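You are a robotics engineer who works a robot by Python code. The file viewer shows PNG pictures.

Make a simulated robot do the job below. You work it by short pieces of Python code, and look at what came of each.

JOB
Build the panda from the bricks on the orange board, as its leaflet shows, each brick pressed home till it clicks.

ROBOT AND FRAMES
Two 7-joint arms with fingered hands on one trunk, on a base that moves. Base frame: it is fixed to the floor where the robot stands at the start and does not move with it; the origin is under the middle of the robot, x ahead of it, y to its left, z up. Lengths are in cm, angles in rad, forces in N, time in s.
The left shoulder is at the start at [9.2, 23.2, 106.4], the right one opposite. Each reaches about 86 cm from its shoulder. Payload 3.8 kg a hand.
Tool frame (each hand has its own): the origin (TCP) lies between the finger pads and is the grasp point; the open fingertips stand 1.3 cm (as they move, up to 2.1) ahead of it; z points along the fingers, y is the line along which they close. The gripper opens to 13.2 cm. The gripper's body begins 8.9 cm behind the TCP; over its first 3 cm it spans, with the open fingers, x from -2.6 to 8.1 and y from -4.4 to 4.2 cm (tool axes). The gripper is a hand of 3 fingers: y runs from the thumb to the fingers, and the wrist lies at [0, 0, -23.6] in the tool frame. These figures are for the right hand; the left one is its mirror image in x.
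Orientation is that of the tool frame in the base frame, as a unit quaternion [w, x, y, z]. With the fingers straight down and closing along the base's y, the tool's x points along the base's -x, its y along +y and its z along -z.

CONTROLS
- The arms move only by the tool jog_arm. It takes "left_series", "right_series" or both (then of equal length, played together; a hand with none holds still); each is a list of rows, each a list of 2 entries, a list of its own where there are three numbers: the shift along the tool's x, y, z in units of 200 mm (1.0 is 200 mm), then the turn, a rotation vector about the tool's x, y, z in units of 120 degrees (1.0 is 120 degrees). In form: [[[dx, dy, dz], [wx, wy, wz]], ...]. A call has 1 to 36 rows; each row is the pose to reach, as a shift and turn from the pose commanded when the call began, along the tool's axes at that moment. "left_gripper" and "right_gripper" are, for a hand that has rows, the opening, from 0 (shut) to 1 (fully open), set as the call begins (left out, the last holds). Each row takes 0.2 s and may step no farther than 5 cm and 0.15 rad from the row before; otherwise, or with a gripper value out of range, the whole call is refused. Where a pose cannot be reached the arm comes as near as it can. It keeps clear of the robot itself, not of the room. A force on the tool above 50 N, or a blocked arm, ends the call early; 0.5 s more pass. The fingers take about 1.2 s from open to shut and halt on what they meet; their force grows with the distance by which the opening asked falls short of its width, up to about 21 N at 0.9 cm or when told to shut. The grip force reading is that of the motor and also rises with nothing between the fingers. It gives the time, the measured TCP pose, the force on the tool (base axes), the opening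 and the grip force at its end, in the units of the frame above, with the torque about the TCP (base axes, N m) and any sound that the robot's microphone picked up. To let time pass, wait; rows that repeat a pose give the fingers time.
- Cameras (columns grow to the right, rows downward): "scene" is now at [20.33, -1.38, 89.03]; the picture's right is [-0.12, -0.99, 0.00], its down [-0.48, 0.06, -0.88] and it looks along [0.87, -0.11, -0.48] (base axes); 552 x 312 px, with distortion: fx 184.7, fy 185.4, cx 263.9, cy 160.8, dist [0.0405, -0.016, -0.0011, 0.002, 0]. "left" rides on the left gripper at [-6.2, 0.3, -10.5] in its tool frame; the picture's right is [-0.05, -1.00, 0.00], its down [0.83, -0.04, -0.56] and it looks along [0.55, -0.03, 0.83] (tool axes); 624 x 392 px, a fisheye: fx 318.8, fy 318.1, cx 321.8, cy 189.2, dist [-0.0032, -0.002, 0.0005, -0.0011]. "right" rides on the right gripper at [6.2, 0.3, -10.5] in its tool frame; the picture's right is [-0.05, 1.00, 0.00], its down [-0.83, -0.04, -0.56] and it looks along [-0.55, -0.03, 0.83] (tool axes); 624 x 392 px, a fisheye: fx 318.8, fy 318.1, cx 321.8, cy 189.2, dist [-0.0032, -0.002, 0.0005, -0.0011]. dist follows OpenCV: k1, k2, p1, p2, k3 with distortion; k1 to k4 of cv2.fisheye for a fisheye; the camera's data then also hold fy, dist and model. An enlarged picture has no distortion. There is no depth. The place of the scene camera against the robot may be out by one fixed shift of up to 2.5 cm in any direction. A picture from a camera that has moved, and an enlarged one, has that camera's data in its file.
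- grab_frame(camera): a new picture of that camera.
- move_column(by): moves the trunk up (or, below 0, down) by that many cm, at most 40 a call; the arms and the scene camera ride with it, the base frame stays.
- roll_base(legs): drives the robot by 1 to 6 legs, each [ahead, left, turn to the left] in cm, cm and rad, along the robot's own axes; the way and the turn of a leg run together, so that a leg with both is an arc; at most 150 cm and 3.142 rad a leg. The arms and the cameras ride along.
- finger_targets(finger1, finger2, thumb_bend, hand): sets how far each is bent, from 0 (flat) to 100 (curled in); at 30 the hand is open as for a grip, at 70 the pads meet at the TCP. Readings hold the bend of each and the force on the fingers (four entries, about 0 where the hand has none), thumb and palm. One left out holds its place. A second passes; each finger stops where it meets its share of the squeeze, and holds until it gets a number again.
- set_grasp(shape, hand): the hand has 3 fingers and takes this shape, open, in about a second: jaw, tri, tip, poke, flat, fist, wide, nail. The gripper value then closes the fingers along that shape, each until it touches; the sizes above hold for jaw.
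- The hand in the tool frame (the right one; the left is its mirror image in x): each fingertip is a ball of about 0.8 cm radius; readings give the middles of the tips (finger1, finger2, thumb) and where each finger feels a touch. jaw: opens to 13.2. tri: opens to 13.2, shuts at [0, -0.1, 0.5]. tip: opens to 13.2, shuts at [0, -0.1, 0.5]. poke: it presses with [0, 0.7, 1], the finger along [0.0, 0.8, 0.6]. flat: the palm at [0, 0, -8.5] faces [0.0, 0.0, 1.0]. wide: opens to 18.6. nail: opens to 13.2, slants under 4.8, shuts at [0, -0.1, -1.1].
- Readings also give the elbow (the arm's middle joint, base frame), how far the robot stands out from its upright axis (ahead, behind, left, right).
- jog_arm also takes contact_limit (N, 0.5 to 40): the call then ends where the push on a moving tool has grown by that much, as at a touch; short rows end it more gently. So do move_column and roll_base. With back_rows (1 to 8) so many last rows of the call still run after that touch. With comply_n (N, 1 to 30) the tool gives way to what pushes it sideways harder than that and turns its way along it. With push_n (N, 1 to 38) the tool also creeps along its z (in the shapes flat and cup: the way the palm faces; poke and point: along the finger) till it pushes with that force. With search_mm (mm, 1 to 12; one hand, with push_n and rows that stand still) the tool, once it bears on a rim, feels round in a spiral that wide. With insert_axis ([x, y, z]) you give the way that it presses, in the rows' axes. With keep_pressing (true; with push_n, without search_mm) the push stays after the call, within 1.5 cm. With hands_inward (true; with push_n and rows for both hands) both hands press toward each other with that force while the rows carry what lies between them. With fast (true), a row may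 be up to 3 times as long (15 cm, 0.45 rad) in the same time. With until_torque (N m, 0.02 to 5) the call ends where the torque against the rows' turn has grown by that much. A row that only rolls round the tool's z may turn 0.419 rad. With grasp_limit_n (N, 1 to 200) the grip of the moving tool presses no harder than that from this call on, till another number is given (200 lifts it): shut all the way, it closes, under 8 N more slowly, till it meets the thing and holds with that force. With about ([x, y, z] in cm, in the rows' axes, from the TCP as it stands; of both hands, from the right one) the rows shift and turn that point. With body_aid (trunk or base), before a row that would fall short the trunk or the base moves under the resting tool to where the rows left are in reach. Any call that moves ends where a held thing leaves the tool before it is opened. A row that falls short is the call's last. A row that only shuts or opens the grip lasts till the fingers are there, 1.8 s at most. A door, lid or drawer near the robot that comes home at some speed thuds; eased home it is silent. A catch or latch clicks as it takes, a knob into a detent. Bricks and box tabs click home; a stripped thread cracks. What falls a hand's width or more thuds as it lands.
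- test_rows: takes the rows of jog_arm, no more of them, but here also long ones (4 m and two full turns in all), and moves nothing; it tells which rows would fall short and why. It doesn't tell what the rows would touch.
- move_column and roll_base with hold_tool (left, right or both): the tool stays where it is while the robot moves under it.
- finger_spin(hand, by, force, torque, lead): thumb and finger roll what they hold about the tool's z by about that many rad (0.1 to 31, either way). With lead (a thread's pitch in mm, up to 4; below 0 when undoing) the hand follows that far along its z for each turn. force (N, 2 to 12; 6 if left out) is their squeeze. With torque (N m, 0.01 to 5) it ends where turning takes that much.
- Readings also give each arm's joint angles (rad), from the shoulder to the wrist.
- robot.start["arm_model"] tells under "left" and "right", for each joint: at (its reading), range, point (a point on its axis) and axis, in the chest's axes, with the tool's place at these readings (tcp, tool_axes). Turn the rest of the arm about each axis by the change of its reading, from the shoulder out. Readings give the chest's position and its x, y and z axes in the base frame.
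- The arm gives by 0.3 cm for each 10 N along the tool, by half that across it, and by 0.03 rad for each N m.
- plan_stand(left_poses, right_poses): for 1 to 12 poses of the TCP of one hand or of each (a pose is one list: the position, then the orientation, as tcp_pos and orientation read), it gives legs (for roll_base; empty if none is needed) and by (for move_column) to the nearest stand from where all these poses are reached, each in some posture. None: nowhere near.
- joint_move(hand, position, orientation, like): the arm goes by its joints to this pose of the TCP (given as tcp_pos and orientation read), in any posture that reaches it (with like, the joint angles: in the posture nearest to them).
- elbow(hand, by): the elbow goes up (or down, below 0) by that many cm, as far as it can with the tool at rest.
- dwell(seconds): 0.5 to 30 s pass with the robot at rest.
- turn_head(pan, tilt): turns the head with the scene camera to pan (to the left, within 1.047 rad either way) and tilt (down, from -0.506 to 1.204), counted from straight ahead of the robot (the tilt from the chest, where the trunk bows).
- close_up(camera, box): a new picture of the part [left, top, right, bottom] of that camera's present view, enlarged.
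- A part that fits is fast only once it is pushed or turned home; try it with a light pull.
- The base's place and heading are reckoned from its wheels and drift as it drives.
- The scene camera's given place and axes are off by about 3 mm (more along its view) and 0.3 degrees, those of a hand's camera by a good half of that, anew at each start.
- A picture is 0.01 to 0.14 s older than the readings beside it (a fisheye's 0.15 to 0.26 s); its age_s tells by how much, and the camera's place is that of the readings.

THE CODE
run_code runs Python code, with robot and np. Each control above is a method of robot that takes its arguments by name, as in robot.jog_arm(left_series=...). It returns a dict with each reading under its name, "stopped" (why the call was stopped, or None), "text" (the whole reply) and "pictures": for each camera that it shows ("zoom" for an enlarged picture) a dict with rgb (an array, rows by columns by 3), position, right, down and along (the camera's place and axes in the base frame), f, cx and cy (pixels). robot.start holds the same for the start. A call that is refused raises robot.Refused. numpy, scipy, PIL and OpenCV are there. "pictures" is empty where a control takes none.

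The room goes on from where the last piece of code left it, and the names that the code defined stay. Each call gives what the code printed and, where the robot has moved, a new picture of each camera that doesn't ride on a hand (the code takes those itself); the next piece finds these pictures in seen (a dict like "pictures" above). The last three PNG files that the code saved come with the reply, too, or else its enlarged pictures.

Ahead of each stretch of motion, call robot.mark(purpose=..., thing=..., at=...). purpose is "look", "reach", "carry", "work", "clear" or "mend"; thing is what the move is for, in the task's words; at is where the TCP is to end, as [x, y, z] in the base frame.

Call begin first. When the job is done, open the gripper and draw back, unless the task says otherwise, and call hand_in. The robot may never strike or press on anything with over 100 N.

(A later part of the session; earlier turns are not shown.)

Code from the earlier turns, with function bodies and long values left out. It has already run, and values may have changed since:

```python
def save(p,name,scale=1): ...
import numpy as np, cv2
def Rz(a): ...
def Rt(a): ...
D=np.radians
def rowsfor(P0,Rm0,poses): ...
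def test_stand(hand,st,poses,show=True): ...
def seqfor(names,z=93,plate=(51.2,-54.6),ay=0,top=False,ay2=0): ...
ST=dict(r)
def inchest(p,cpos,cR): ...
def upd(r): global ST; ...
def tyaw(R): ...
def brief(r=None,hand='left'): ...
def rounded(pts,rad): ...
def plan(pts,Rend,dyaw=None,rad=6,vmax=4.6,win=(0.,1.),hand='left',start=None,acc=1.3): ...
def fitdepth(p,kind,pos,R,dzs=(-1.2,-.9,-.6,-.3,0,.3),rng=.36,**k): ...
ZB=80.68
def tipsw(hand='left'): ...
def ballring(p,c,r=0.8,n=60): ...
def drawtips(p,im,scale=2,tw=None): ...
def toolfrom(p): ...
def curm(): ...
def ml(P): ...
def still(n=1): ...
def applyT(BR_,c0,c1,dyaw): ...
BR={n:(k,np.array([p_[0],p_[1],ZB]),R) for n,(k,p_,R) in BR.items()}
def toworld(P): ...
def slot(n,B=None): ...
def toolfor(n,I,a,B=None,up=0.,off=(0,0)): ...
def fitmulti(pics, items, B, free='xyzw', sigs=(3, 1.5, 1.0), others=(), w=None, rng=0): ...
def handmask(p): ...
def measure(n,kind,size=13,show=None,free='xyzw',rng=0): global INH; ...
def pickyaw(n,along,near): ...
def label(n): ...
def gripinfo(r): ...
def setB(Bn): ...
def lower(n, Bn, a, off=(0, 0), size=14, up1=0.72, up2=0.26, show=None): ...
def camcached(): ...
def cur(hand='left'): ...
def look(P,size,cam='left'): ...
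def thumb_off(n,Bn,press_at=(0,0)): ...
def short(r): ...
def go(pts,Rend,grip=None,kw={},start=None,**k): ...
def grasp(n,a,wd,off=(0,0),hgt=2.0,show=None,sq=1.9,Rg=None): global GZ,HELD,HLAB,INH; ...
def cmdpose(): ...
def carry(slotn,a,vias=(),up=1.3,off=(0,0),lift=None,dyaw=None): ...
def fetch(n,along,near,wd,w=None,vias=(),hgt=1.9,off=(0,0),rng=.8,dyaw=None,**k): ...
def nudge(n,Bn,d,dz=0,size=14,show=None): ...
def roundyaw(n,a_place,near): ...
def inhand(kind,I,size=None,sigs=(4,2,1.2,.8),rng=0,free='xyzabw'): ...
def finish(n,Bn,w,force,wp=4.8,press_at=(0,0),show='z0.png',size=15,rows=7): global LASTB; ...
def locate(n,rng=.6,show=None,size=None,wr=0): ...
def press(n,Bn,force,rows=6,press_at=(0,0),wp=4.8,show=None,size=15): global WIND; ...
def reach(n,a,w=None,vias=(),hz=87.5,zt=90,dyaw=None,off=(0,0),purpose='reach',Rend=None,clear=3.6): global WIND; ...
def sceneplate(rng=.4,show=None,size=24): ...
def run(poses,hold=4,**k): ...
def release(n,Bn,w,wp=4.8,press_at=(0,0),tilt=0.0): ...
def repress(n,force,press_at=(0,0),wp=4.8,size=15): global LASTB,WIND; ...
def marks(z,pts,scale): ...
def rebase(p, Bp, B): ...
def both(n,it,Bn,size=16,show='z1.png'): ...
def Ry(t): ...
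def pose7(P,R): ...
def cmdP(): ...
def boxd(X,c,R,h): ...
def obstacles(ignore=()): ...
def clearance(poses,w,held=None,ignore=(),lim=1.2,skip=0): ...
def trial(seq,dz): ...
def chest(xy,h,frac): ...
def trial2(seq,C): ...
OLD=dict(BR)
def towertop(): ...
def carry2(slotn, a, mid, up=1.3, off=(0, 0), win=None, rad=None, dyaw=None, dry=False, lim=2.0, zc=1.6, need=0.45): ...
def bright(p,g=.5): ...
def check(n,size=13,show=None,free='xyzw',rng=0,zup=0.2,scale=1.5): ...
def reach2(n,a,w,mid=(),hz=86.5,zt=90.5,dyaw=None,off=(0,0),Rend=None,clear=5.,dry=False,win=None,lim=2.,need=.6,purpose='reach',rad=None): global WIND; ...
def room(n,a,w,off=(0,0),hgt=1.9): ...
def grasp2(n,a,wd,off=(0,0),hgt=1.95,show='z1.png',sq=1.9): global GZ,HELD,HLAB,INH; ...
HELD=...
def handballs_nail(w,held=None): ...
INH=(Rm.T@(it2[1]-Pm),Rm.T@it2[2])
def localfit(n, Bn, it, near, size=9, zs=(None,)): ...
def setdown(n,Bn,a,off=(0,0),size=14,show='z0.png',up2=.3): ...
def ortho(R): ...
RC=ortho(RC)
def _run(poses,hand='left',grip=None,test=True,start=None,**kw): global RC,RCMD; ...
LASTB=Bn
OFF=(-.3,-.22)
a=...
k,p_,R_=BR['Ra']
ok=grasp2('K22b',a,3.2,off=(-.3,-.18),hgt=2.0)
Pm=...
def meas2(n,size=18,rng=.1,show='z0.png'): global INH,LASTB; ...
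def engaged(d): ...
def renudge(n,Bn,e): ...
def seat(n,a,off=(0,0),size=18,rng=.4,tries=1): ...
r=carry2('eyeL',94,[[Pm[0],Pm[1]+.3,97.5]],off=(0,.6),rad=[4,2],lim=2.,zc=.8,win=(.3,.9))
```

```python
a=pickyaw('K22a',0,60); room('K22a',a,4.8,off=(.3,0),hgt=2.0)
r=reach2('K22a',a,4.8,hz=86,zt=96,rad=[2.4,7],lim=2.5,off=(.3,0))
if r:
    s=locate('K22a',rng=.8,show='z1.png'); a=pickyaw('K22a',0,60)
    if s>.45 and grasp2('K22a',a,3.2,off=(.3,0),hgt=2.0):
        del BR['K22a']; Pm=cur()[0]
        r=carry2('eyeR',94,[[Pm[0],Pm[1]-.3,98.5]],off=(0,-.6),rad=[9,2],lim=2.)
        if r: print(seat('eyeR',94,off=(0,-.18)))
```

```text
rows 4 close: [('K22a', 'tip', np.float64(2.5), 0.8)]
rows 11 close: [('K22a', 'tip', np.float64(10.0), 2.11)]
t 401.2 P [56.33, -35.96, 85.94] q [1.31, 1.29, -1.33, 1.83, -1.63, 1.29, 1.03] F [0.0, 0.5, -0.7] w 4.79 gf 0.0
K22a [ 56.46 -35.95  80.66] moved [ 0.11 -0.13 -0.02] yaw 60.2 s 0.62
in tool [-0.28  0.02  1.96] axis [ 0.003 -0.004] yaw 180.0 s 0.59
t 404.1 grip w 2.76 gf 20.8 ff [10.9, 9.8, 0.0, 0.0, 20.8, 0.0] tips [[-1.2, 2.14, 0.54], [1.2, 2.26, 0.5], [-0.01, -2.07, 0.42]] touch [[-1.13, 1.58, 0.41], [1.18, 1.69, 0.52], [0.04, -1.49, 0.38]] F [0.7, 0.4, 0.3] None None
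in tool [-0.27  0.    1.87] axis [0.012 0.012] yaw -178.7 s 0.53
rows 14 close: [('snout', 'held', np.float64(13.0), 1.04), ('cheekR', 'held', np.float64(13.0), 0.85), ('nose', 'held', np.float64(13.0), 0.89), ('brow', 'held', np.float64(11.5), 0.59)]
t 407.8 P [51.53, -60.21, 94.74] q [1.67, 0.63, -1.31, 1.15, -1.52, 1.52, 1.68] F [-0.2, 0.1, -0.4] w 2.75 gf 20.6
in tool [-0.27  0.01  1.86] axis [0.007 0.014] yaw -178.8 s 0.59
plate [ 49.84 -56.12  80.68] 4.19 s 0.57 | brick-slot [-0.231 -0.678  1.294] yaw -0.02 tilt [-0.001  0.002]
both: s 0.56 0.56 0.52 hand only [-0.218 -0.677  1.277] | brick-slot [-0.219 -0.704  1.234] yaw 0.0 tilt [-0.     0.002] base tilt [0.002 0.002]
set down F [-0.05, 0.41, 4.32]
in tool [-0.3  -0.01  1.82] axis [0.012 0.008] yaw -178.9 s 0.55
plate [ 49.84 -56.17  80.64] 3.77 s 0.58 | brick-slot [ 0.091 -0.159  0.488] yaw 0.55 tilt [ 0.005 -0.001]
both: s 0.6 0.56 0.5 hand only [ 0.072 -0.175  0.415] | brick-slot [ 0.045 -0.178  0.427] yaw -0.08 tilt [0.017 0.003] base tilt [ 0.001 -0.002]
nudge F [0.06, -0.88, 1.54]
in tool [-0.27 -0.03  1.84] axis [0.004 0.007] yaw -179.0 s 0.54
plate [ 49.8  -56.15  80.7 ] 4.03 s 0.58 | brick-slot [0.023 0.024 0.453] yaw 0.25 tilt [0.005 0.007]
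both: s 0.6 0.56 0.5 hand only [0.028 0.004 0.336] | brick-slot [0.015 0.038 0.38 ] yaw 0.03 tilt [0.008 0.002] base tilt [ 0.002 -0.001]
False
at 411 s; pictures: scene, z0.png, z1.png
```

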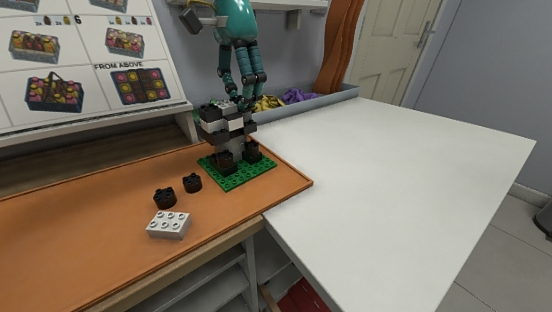

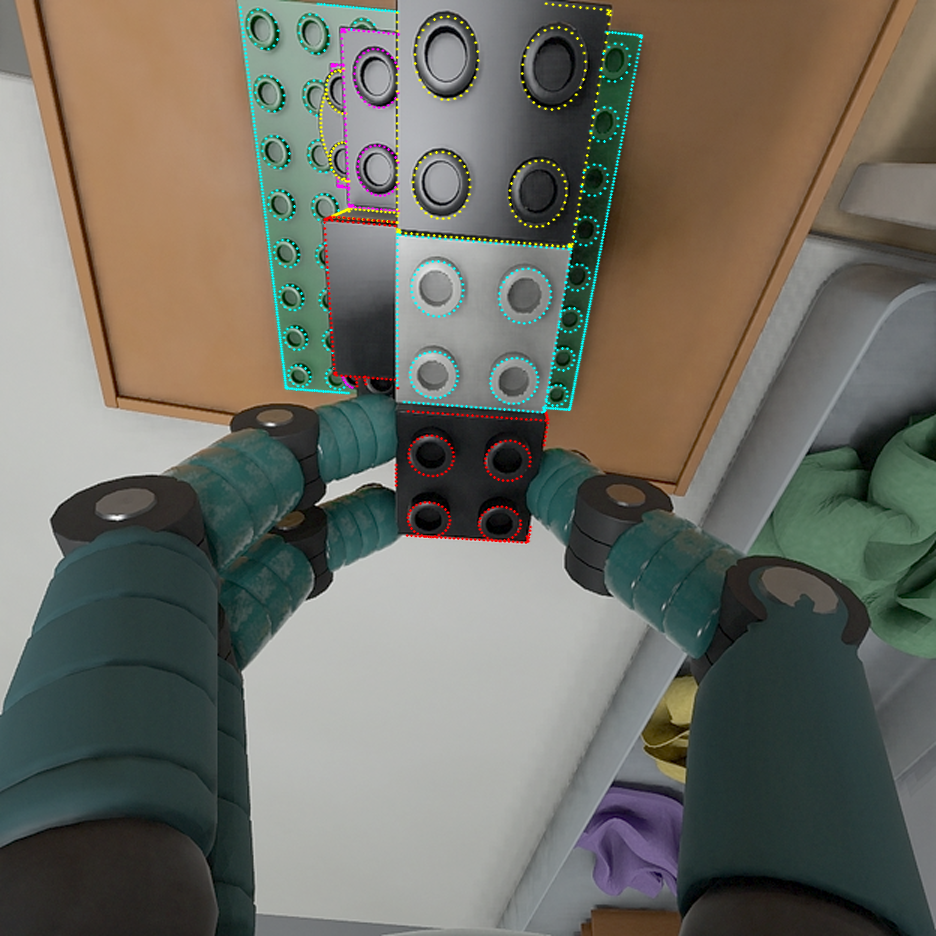

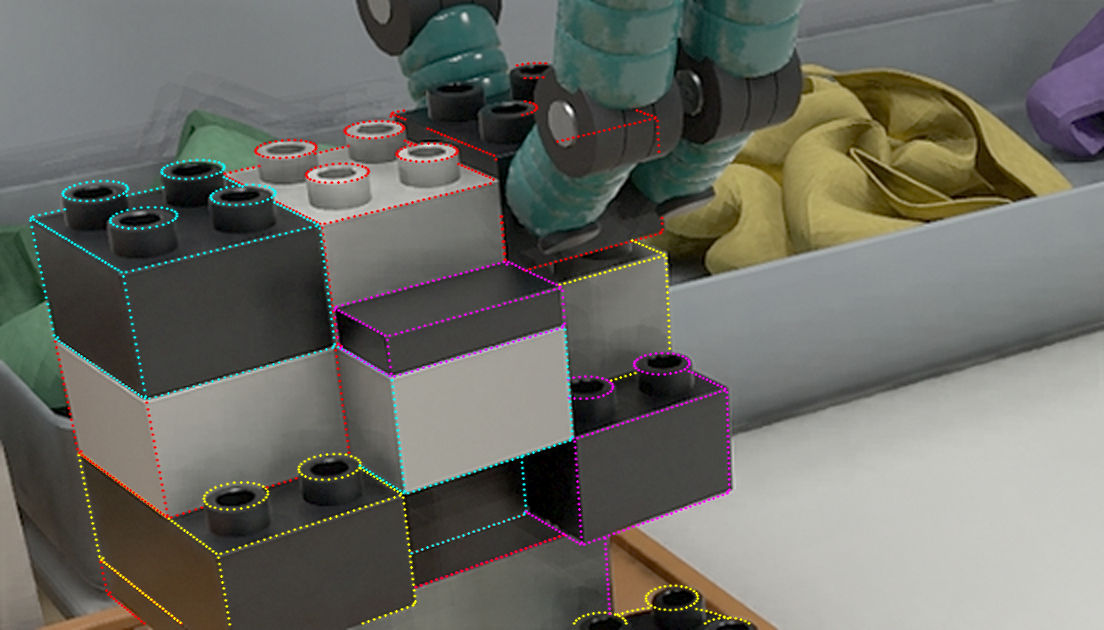

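```python
finish('eyeR',LASTB,4.8,26,size=18)
save(bright(look(slot('snout')[1]-[0,0,0],28,'scene'),.7),'z2.png',2)
```

```text
released w 4.8 F [-0.9, 0.0, -0.4]
plate [ 49.8  -56.07  80.8 ] 4.29 s 0.59 | brick-slot [0.038 0.006 0.281] yaw 0.07 tilt [0.004 0.006] s 0.56
t 416.3 e [-0.05 -0.04  0.  ] heard click F [-0.2, -3.1, 26.6] mean [1.34, -2.14, 21.91] ff [0.1, 0.0, 0.0, 0.0, 27.0, 0.0] touch [None, None, [-0.18, -3.48, 1.29]] None
plate [ 49.79 -56.08  80.8 ] 4.25 s 0.59 | brick-slot [0.025 0.019 0.013] yaw 0.12 tilt [-0.007  0.006] s 0.55
HOME
at 416 s; pictures: scene, z0.png, z2.png
```

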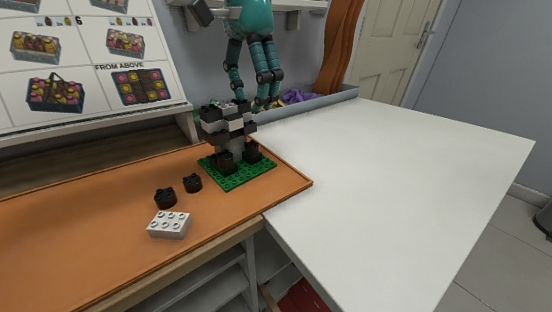

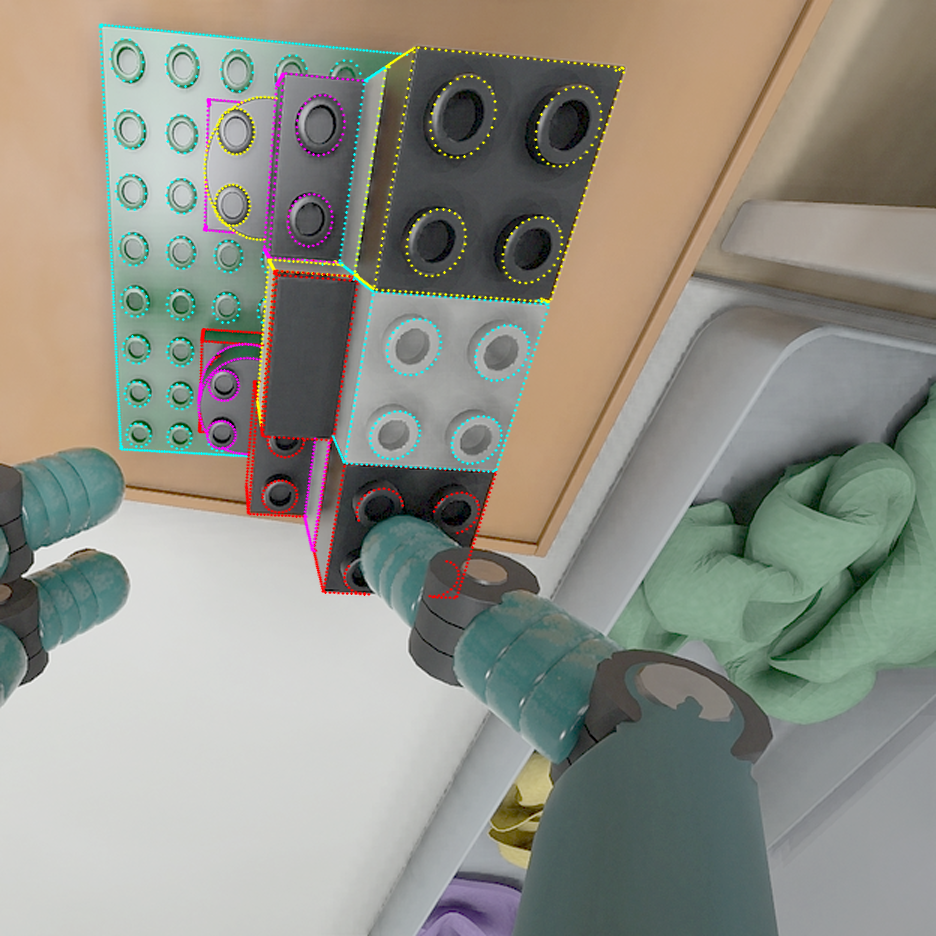

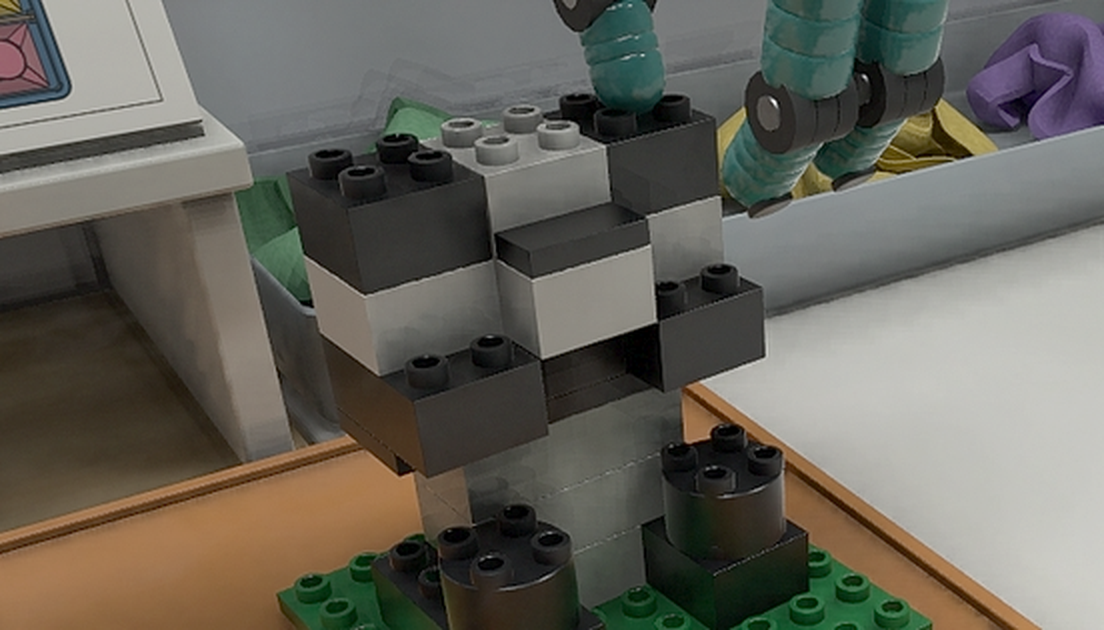

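```python
k,p_,R_=BR['W23b']; BR['W23b']=(k,p_+[0,-.2,0],R_)
a=pickyaw('W23b',0,50); print(np.degrees(a)); room('W23b',a,4.8)
r=reach2('W23b',a,4.8,hz=86,zt=97,rad=[2.4,8],lim=2.5)
if r:
    s=locate('W23b',rng=.8,show='z1.png'); a=pickyaw('W23b',0,50)
    if s>.45 and grasp2('W23b',a,3.2,hgt=1.95):
        del BR['W23b']; Pm=cur()[0]
        r=carry2('topL',94,[[Pm[0],Pm[1],99]],rad=[8,2],lim=2.)
        if r: print(seat('topL',94))
```

```text
48.01682879227887
rows 4 close: [('W23b', 'tip', np.float64(2.5), 0.8), ('Ra', 'dip', np.float64(3.0), 0.69), ('Rb', 'dip', np.float64(3.0), 1.5)]
rows 11 close: [('W23b', 'tip', np.float64(10.0), 2.18), ('Ra', 'tip', np.float64(10.0), 2.23), ('eyeR', 'tip', np.float64(1.0), 2.17)]
t 419.3 P [40.61, -40.52, 86.03] q [1.37, 1.08, -1.36, 2.17, -1.77, 1.37, 1.39] F [-0.5, -0.5, -0.3] w 4.82 gf 0.1
W23b [ 40.78 -40.67  80.77] moved [0.01 0.01 0.09] yaw 48.1 s 0.52
in tool [0.02 0.04 1.88] axis [-0.009  0.001] yaw -180.0 s 0.52
trim [ 0.    0.   -0.07]
t 422.8 grip w 2.78 gf 20.8 ff [9.8, 9.7, 0.0, 0.0, 19.5, 0.1] tips [[-1.19, 2.23, 0.48], [1.17, 2.16, 0.47], [-0.02, -2.06, 0.21]] touch [[-1.2, 1.72, 0.51], [1.15, 1.76, 0.52], [-0.02, -1.55, 0.41]] F [0.0, 0.9, 0.2] None None
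in tool [0.03 0.03 1.82] axis [-0.013  0.03 ] yaw -179.6 s 0.52
rows 13 close: [('Ra', 'tip', np.float64(1.0), 1.81), ('brow', 'held', np.float64(12.0), 0.85), ('eyeL', 'held', np.float64(12.0), 0.85), ('eyeR', 'held', np.float64(12.0), 1.81)]
t 426.3 P [51.37, -53.74, 96.73] q [1.63, 0.83, -1.26, 1.44, -1.49, 1.57, 1.74] F [-0.9, 0.2, -0.4] w 2.71 gf 21.4
in tool [0.03 0.01 1.82] axis [-0.007  0.021] yaw -179.6 s 0.59
plate [ 49.9  -56.16  80.68] 4.45 s 0.6 | brick-slot [ 0.112 -0.117  1.303] yaw -0.35 tilt [ 0.009 -0.005]
both: s 0.6 0.58 0.41 hand only [ 0.089 -0.123  1.309] | brick-slot [ 0.087 -0.135  1.291] yaw -0.16 tilt [ 0.006 -0.005] base tilt [0.003 0.003]
set down F [0.31, 0.67, 3.33]
in tool [0.03 0.01 1.8 ] axis [-0.013  0.013] yaw -179.5 s 0.6
plate [ 49.83 -56.05  80.73] 4.44 s 0.6 | brick-slot [0.154 0.043 0.467] yaw 0.09 tilt [0.01  0.008]
both: s 0.6 0.59 0.45 hand only [0.135 0.031 0.447] | brick-slot [0.139 0.016 0.422] yaw 0.17 tilt [0.006 0.008] base tilt [0.003 0.002]
nudge F [0.99, 0.61, 3.32]
in tool [ 0.02 -0.01  1.8 ] axis [-0.007  0.027] yaw -179.7 s 0.6
plate [ 49.71 -56.18  80.74] 4.33 s 0.6 | brick-slot [-0.063 -0.024  0.473] yaw 0.45 tilt [-0.005  0.001]
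both: s 0.6 0.61 0.46 hand only [-0.083 -0.045  0.443] | brick-slot [-0.078 -0.07   0.414] yaw 0.51 tilt [-0.011  0.005] base tilt [0.003 0.003]
False
at 430 s; pictures: scene, z0.png, z1.png
```

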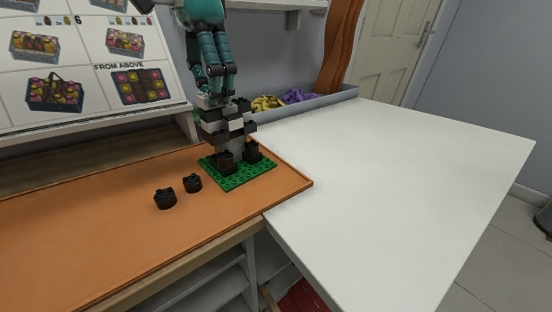

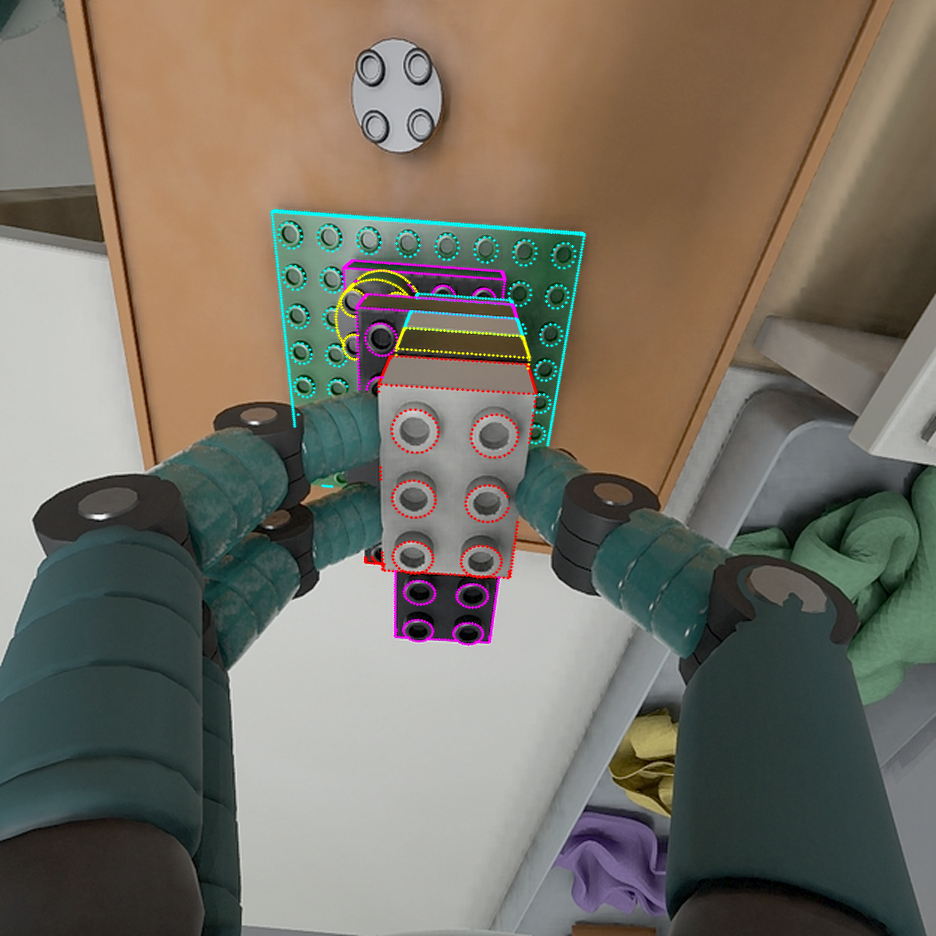

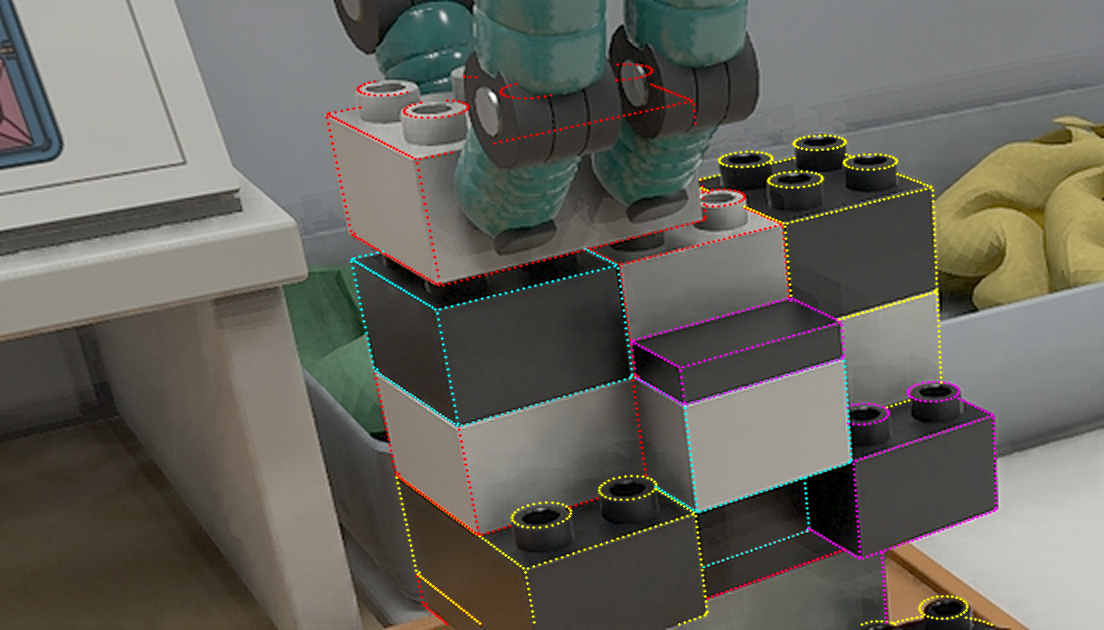

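```python
def slide(n,Bn,e,yw=0,g=1.2):
    Pm,Rm=cur(); dv=g*(Bn[2]@np.array([-e[0],-e[1],0])); f=(max(0,ST.get('left_mean force',ST['left_contact_force'])[2])-1.2)*.04; R2=Rz(-D(yw))@Rm
    r=run([(Pm+dv*.4+[0,0,f],R2),(Pm+dv*.8+[0,0,f],R2),(Pm+dv+[0,0,f-.04],R2),(Pm+dv+[0,0,f-max(0,e[2]-.29)],R2)],test=False); print('slide F',r.get('left_mean force'))
    return meas2(n)
Bn,it,d=slide('topL',LASTB,np.array([-.078,-.06,.414]),yw=.4); print(engaged(d))
```

```text
slide F [0.35, 0.54, 3.93]
in tool [ 0.02 -0.01  1.8 ] axis [-0.008  0.026] yaw -179.8 s 0.6
plate [ 49.67 -56.15  80.68] 4.41 s 0.6 | brick-slot [-0.051 -0.034  0.461] yaw -0.04 tilt [-0.005  0.002]
both: s 0.6 0.59 0.45 hand only [-0.068 -0.041  0.447] | brick-slot [-0.068 -0.054  0.428] yaw 0.06 tilt [-0.008  0.003] base tilt [0.003 0.001]
False
at 432 s; pictures: scene, z0.png, z1.png
```

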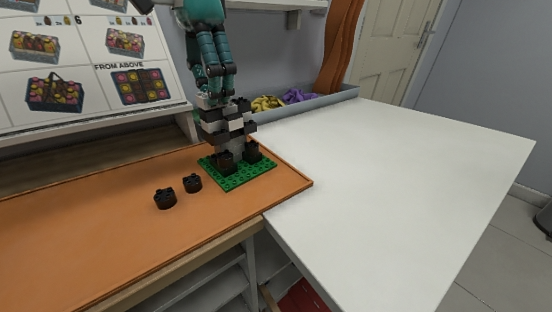

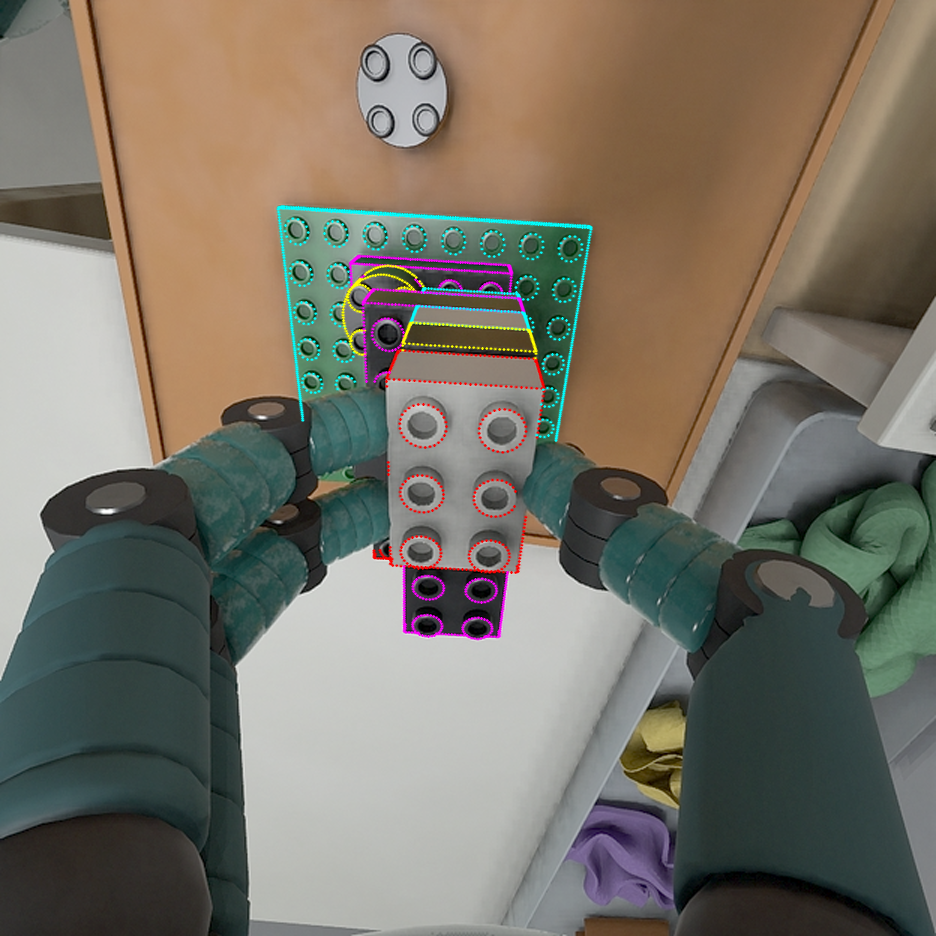

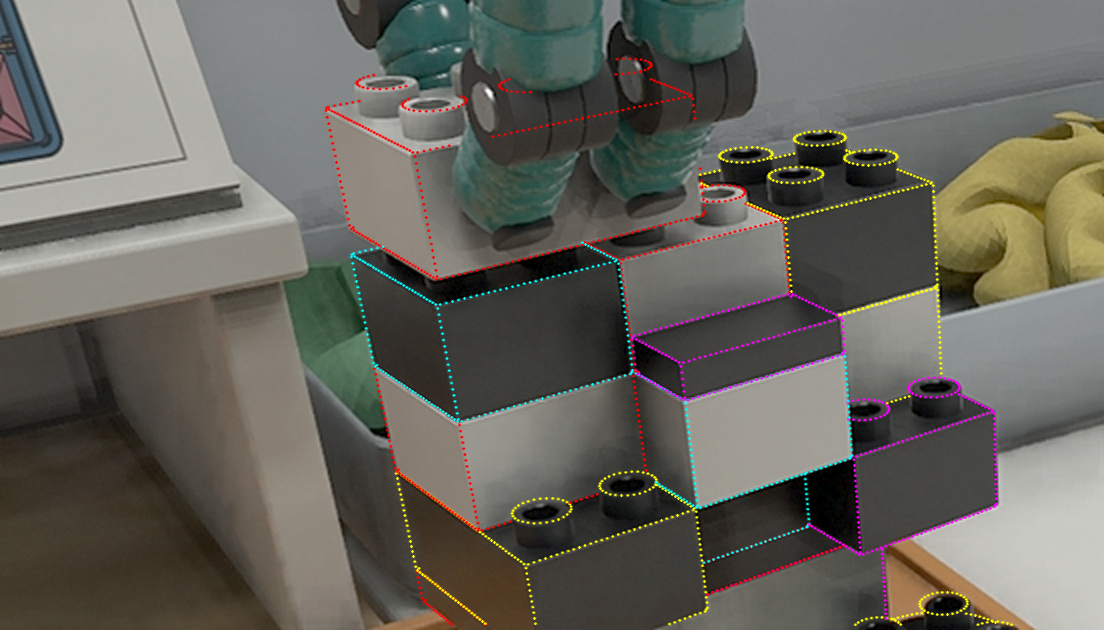

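```python
Bn,it,d=slide('topL',LASTB,np.array([-.068,-.05,.42]),g=1.9); print(engaged(d))
```

```text
slide F [-0.42, -1.58, 3.84]
in tool [0.05 0.   1.8 ] axis [-0.015  0.019] yaw -179.6 s 0.6
plate [ 49.83 -56.14  80.67] 4.46 s 0.6 | brick-slot [0.021 0.016 0.398] yaw -0.37 tilt [0.002 0.012]
both: s 0.6 0.59 0.46 hand only [-0.    -0.005  0.377] | brick-slot [ 0.003 -0.025  0.352] yaw -0.28 tilt [-0.003  0.015] base tilt [0.003 0.003]
True
at 433 s; pictures: scene, z0.png, z1.png
```

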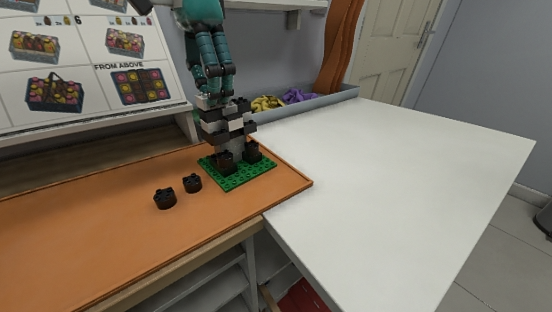

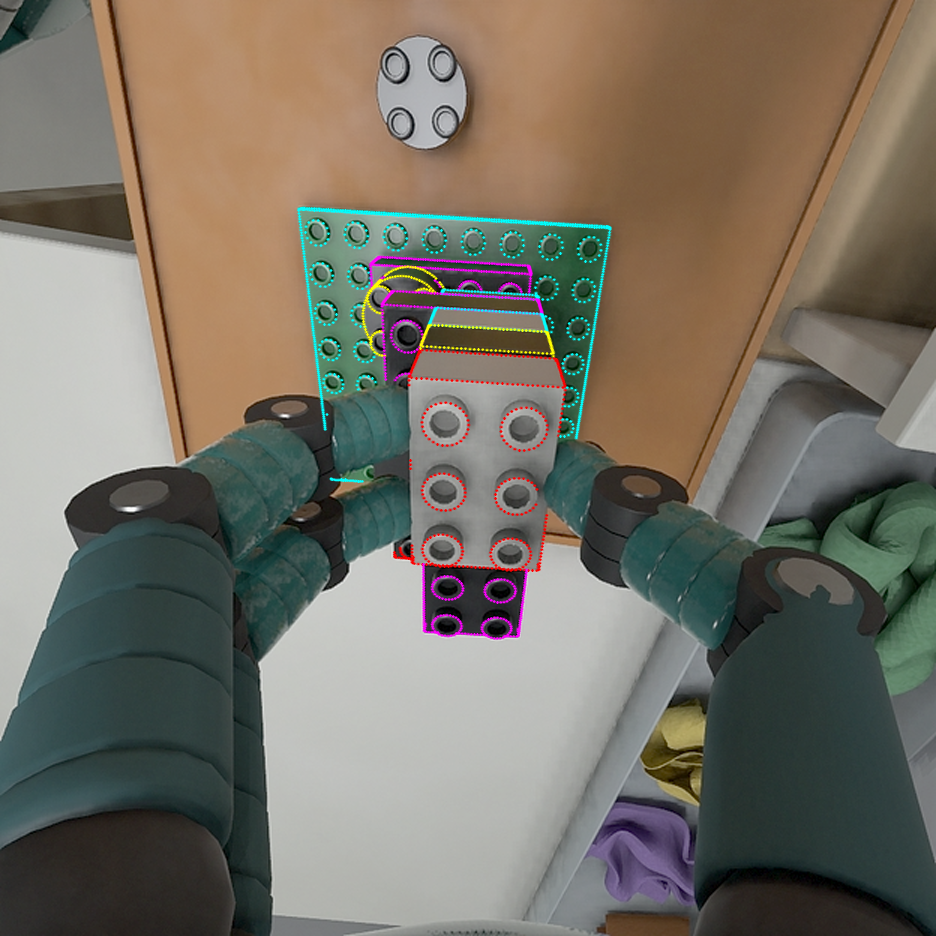

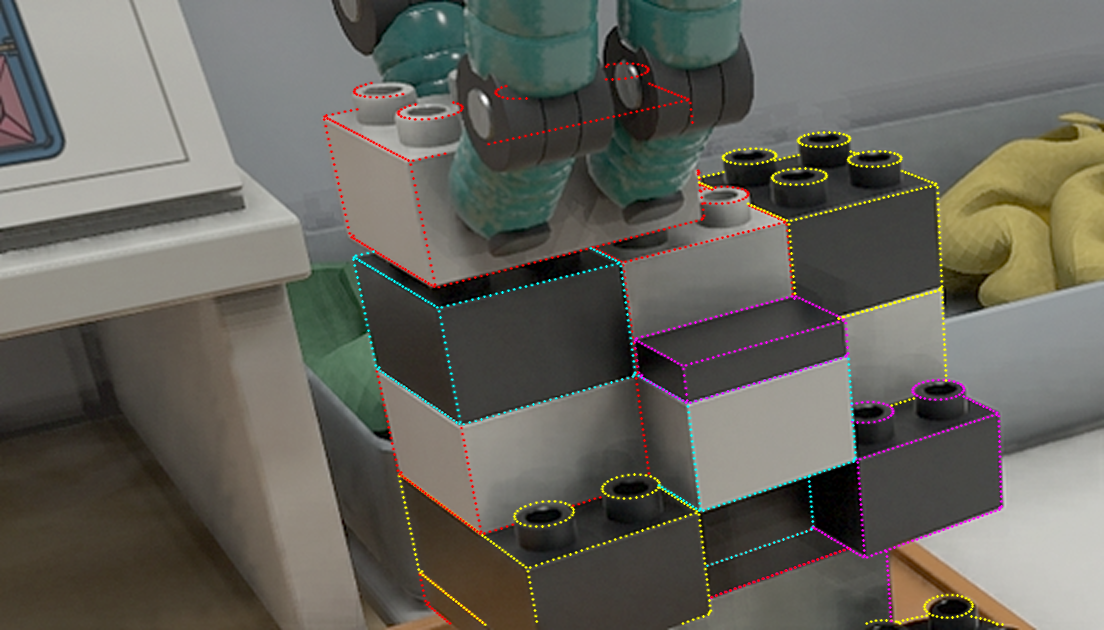

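```python
finish('topL',LASTB,4.8,30,press_at=(0,-.05),size=18)
save(bright(look(slot('snout')[1]+[0,0,1],28,'scene'),.7),'z2.png',2)
```

```text
released w 4.66 F [-1.0, 0.3, -0.3]
plate [ 49.84 -56.24  80.75] 4.48 s 0.61 | brick-slot [ 0.015 -0.002  0.416] yaw -0.42 tilt [-0.001  0.019] s 0.41
t 438.7 e [-0.14 -0.07  0.  ] heard click F [0.5, 0.1, 30.4] mean [0.71, -1.18, 27.53] ff [0.0, 0.0, 0.0, 0.0, 32.5, 0.0] touch [None, None, [-0.04, -3.24, 0.98]] None
plate [ 49.72 -56.04  80.77] 4.45 s 0.61 | brick-slot [0.003 0.012 0.005] yaw -0.43 tilt [-0.006  0.008] s 0.39
HOME
at 439 s; pictures: scene, z0.png, z2.png
```

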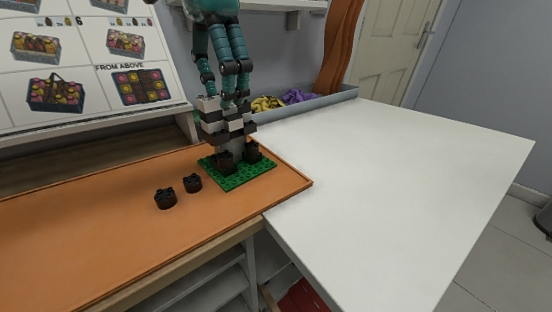

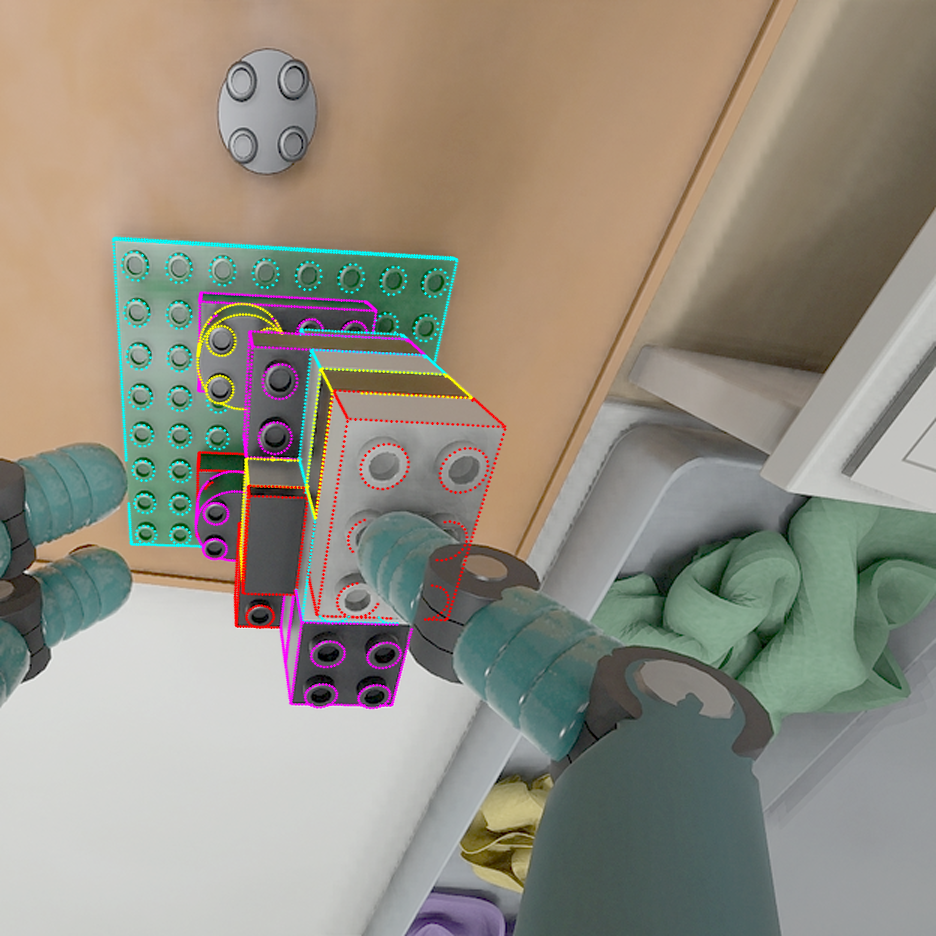

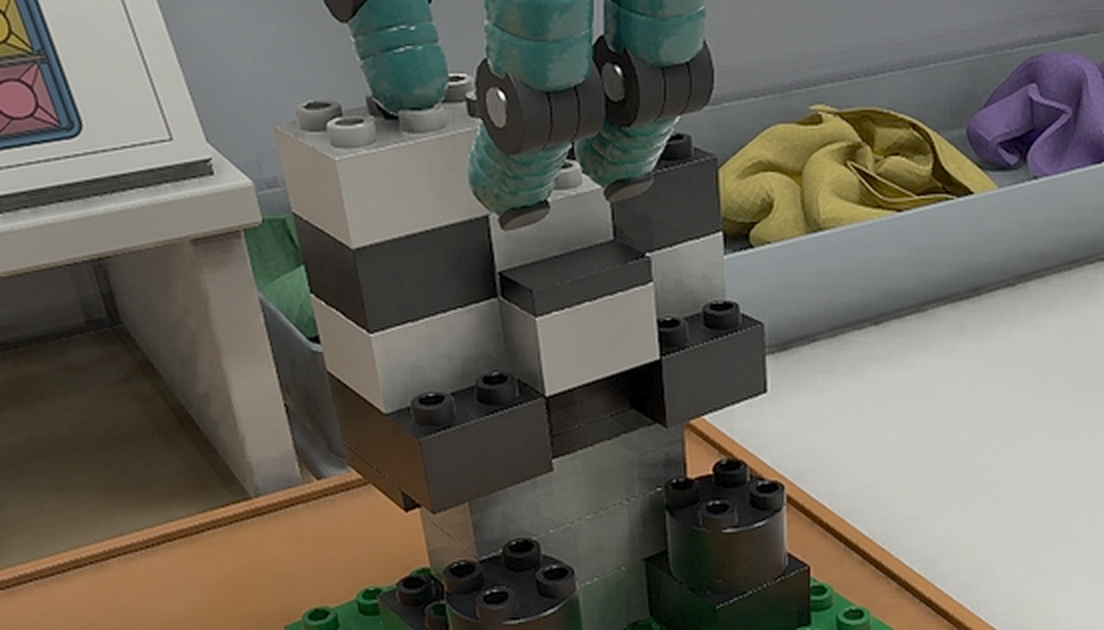

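```python
k,p_,R_=BR['W23c']; BR['W23c']=(k,np.array([41.6,28.5,ZB]),R_)
a=pickyaw('W23c',0,15); print(np.degrees(a))
r=reach2('W23c',a,4.8,mid=[[53,-10,98]],hz=87.2,zt=92,rad=[2.4,25,4],lim=3)
if r:
    s=locate('W23c',rng=1.5,show='z1.png',wr=.07); save(camcached(),'z2.png',1.5)
```

```text
15.466378775804392
rows 24 close: [('topL', 'tip', np.float64(1.0), 2.07)]
not run left hand would fall short: row 16, 17, 18, 19, 20, 21, 22, 23, 24 (row 16: joint 2 at its end (1 is at the shoulder); short by 2.9 cm and 0.052 rad; another posture of the arm reaches the last pose;
at 439 s; pictures: scene
```

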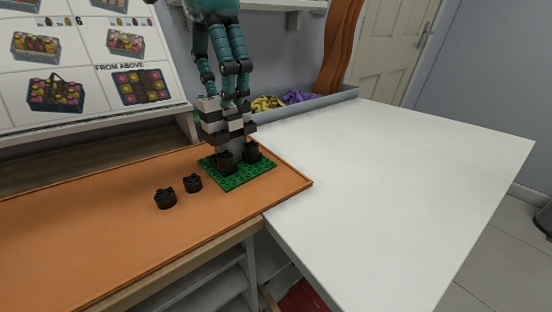

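```python
Pm=cur()[0]-[0,0,.3]; Pc=cmdP(); pos=BR['W23c'][1]
def path(mid,a,zt=90,hz=87):
    pts=[[Pm[0],Pm[1],Pm[2]+5]]+mid+[[pos[0],pos[1],zt],[pos[0],pos[1],hz]]; L=rounded([Pm]+pts,2)[1][-1]
    return plan(pts,Rt(D(a)),rad=[2.4]+[25]*len(mid)+[3],win=(3/L,1-2/L),start=(Pm,RC),acc=1.2)
for mid in ([[53,-10,92]],[[53,-20,92],[48,12,91]],[[55,-20,91],[54,10,90]],[[55,-20,89],[55,15,88]],[[48,-20,90],[45,10,89]]):
    for a_ in (15.5,195.5,105.5):
        ps_=path(mid,a_); t=robot.test_rows(left_series=rowsfor(Pc,RC,ps_+[(pos+[0,0,1.8],Rt(D(a_)))]))['text']; print(mid,a_,len(ps_),t.split('\n')[0][:260])
```

```text
[[53, -10, 92]] 15.5 24 every row is in reach
[[53, -10, 92]] 195.5 24 every row is in reach
[[53, -10, 92]] 105.5 24 every row is in reach
[[53, -20, 92], [48, 12, 91]] 15.5 24 every row is in reach
[[53, -20, 92], [48, 12, 91]] 195.5 24 every row is in reach
[[53, -20, 92], [48, 12, 91]] 105.5 24 every row is in reach
[[55, -20, 91], [54, 10, 90]] 15.5 24 every row is in reach
[[55, -20, 91], [54, 10, 90]] 195.5 24 every row is in reach
[[55, -20, 91], [54, 10, 90]] 105.5 24 every row is in reach
[[55, -20, 89], [55, 15, 88]] 15.5 24 every row is in reach
[[55, -20, 89], [55, 15, 88]] 195.5 24 every row is in reach
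[[55, -20, 89], [55, 15, 88]] 105.5 24 every row is in reach
[[48, -20, 90], [45, 10, 89]] 15.5 23 every row is in reach
[[48, -20, 90], [45, 10, 89]] 195.5 23 every row is in reach
[[48, -20, 90], [45, 10, 89]] 105.5 23 every row is in reach
at 439 s; pictures: scene
```

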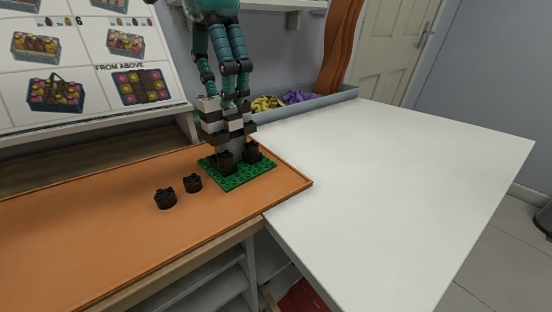

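```python
r=reach2('W23c',a,4.8,mid=[[52,-14,91]],hz=87,zt=89.5,rad=[2.4,25,3],lim=3)
if r:
    s=locate('W23c',rng=1.5,show='z1.png',wr=.07); save(camcached(),'z2.png',1.5)
```

```text
rows 23 close: [('topL', 'tip', np.float64(1.0), 2.16)]
t 444.2 P [41.39, 28.39, 86.76] q [1.13, 2.44, -2.43, 1.61, -0.48, 0.62, -2.06] F [-0.5, -0.1, -0.2] w 4.8 gf 0.0
W23c [41.34 28.62 80.81] moved [-0.26  0.12  0.13] yaw -164.1 s 0.5
at 444 s; pictures: scene, z1.png, z2.png
```

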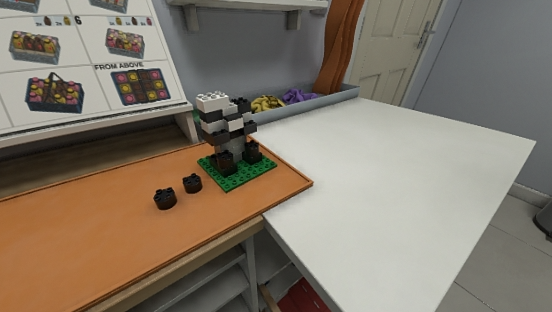

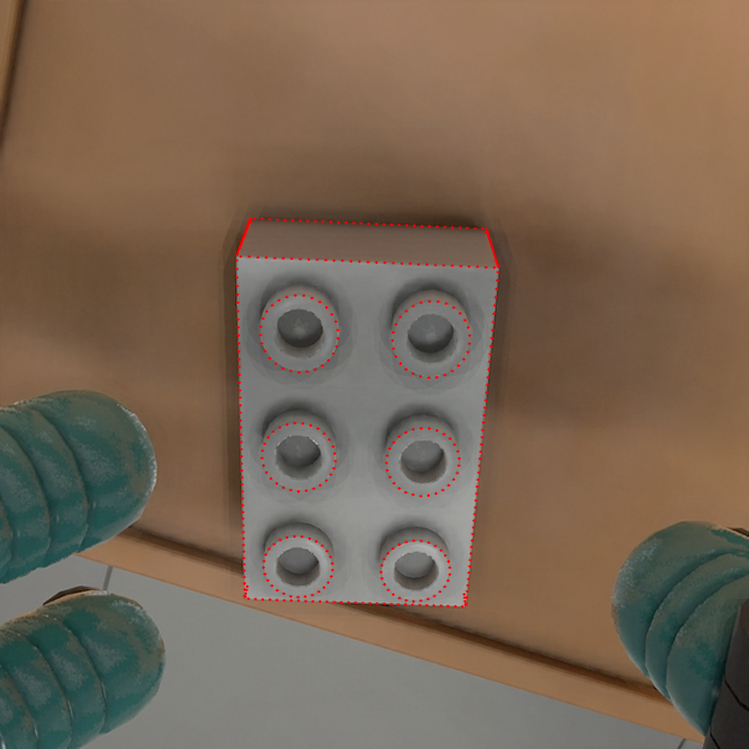

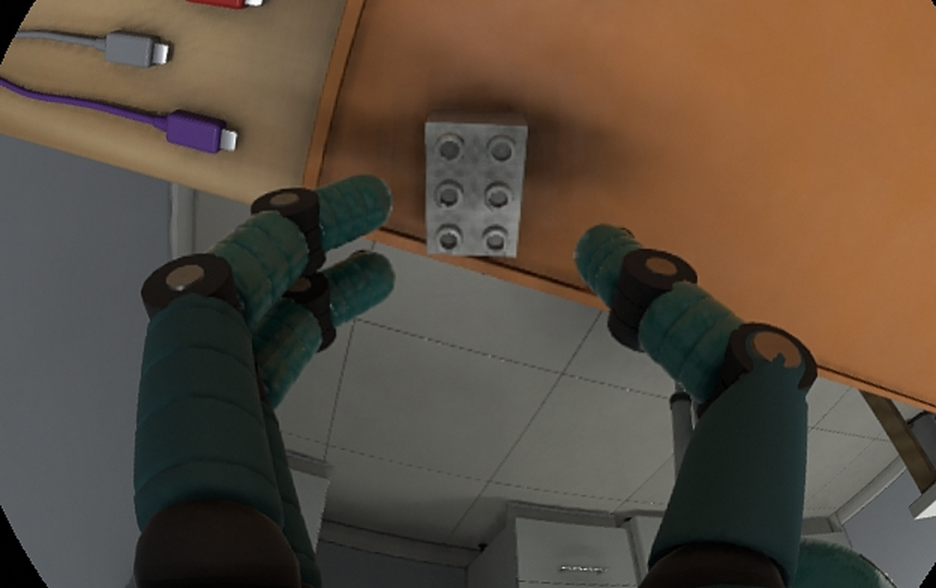

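```python
a=pickyaw('W23c',0,15)
ok=grasp2('W23c',a,3.2,hgt=1.95); print(ok)
if ok:
    del BR['W23c']; Pm=cur()[0]
    r=carry2('topR',94,[[Pm[0],Pm[1],88.5],[52,-8,89.5],[51.5,-45,101]],off=(0,-.6),rad=[4,25,12,2],lim=2.5,dry=True)
```

```text
in tool [ 0.2  -0.12  2.06] axis [-0.002 -0.002] yaw -0.1 s 0.5
trim [0.2  0.   0.11]
t 447.2 grip w 2.57 gf 21.0 ff [10.2, 10.1, 0.0, 0.1, 20.3, 0.0] tips [[-1.22, 1.98, 0.55], [1.12, 2.0, 0.51], [-0.05, -2.28, 0.41]] touch [[-1.14, 1.52, 0.51], [1.12, 1.49, 0.44], [-0.05, -1.7, 0.45]] F [-0.4, 1.2, 0.2] None None
in tool [-0.01 -0.14  1.94] axis [-0.005 -0.007] yaw 0.0 s 0.48
True
rows 26 close: [('brow', 'held', np.float64(25.0), 0.85), ('eyeL', 'held', np.float64(25.0), 2.36), ('eyeR', 'held', np.float64(25.0), 0.85), ('topL', 'held', np.float64(24.0), 0.6)]
not run; to [ 51.4 -58.9  96.7] zt 99.4 left hand would fall short: row 20, 21, 22, 23, 24, 25, 26 (row 20: joint 1, 2 at its end (1 is at the shoulder); short
at 447 s; pictures: scene, z1.png
```

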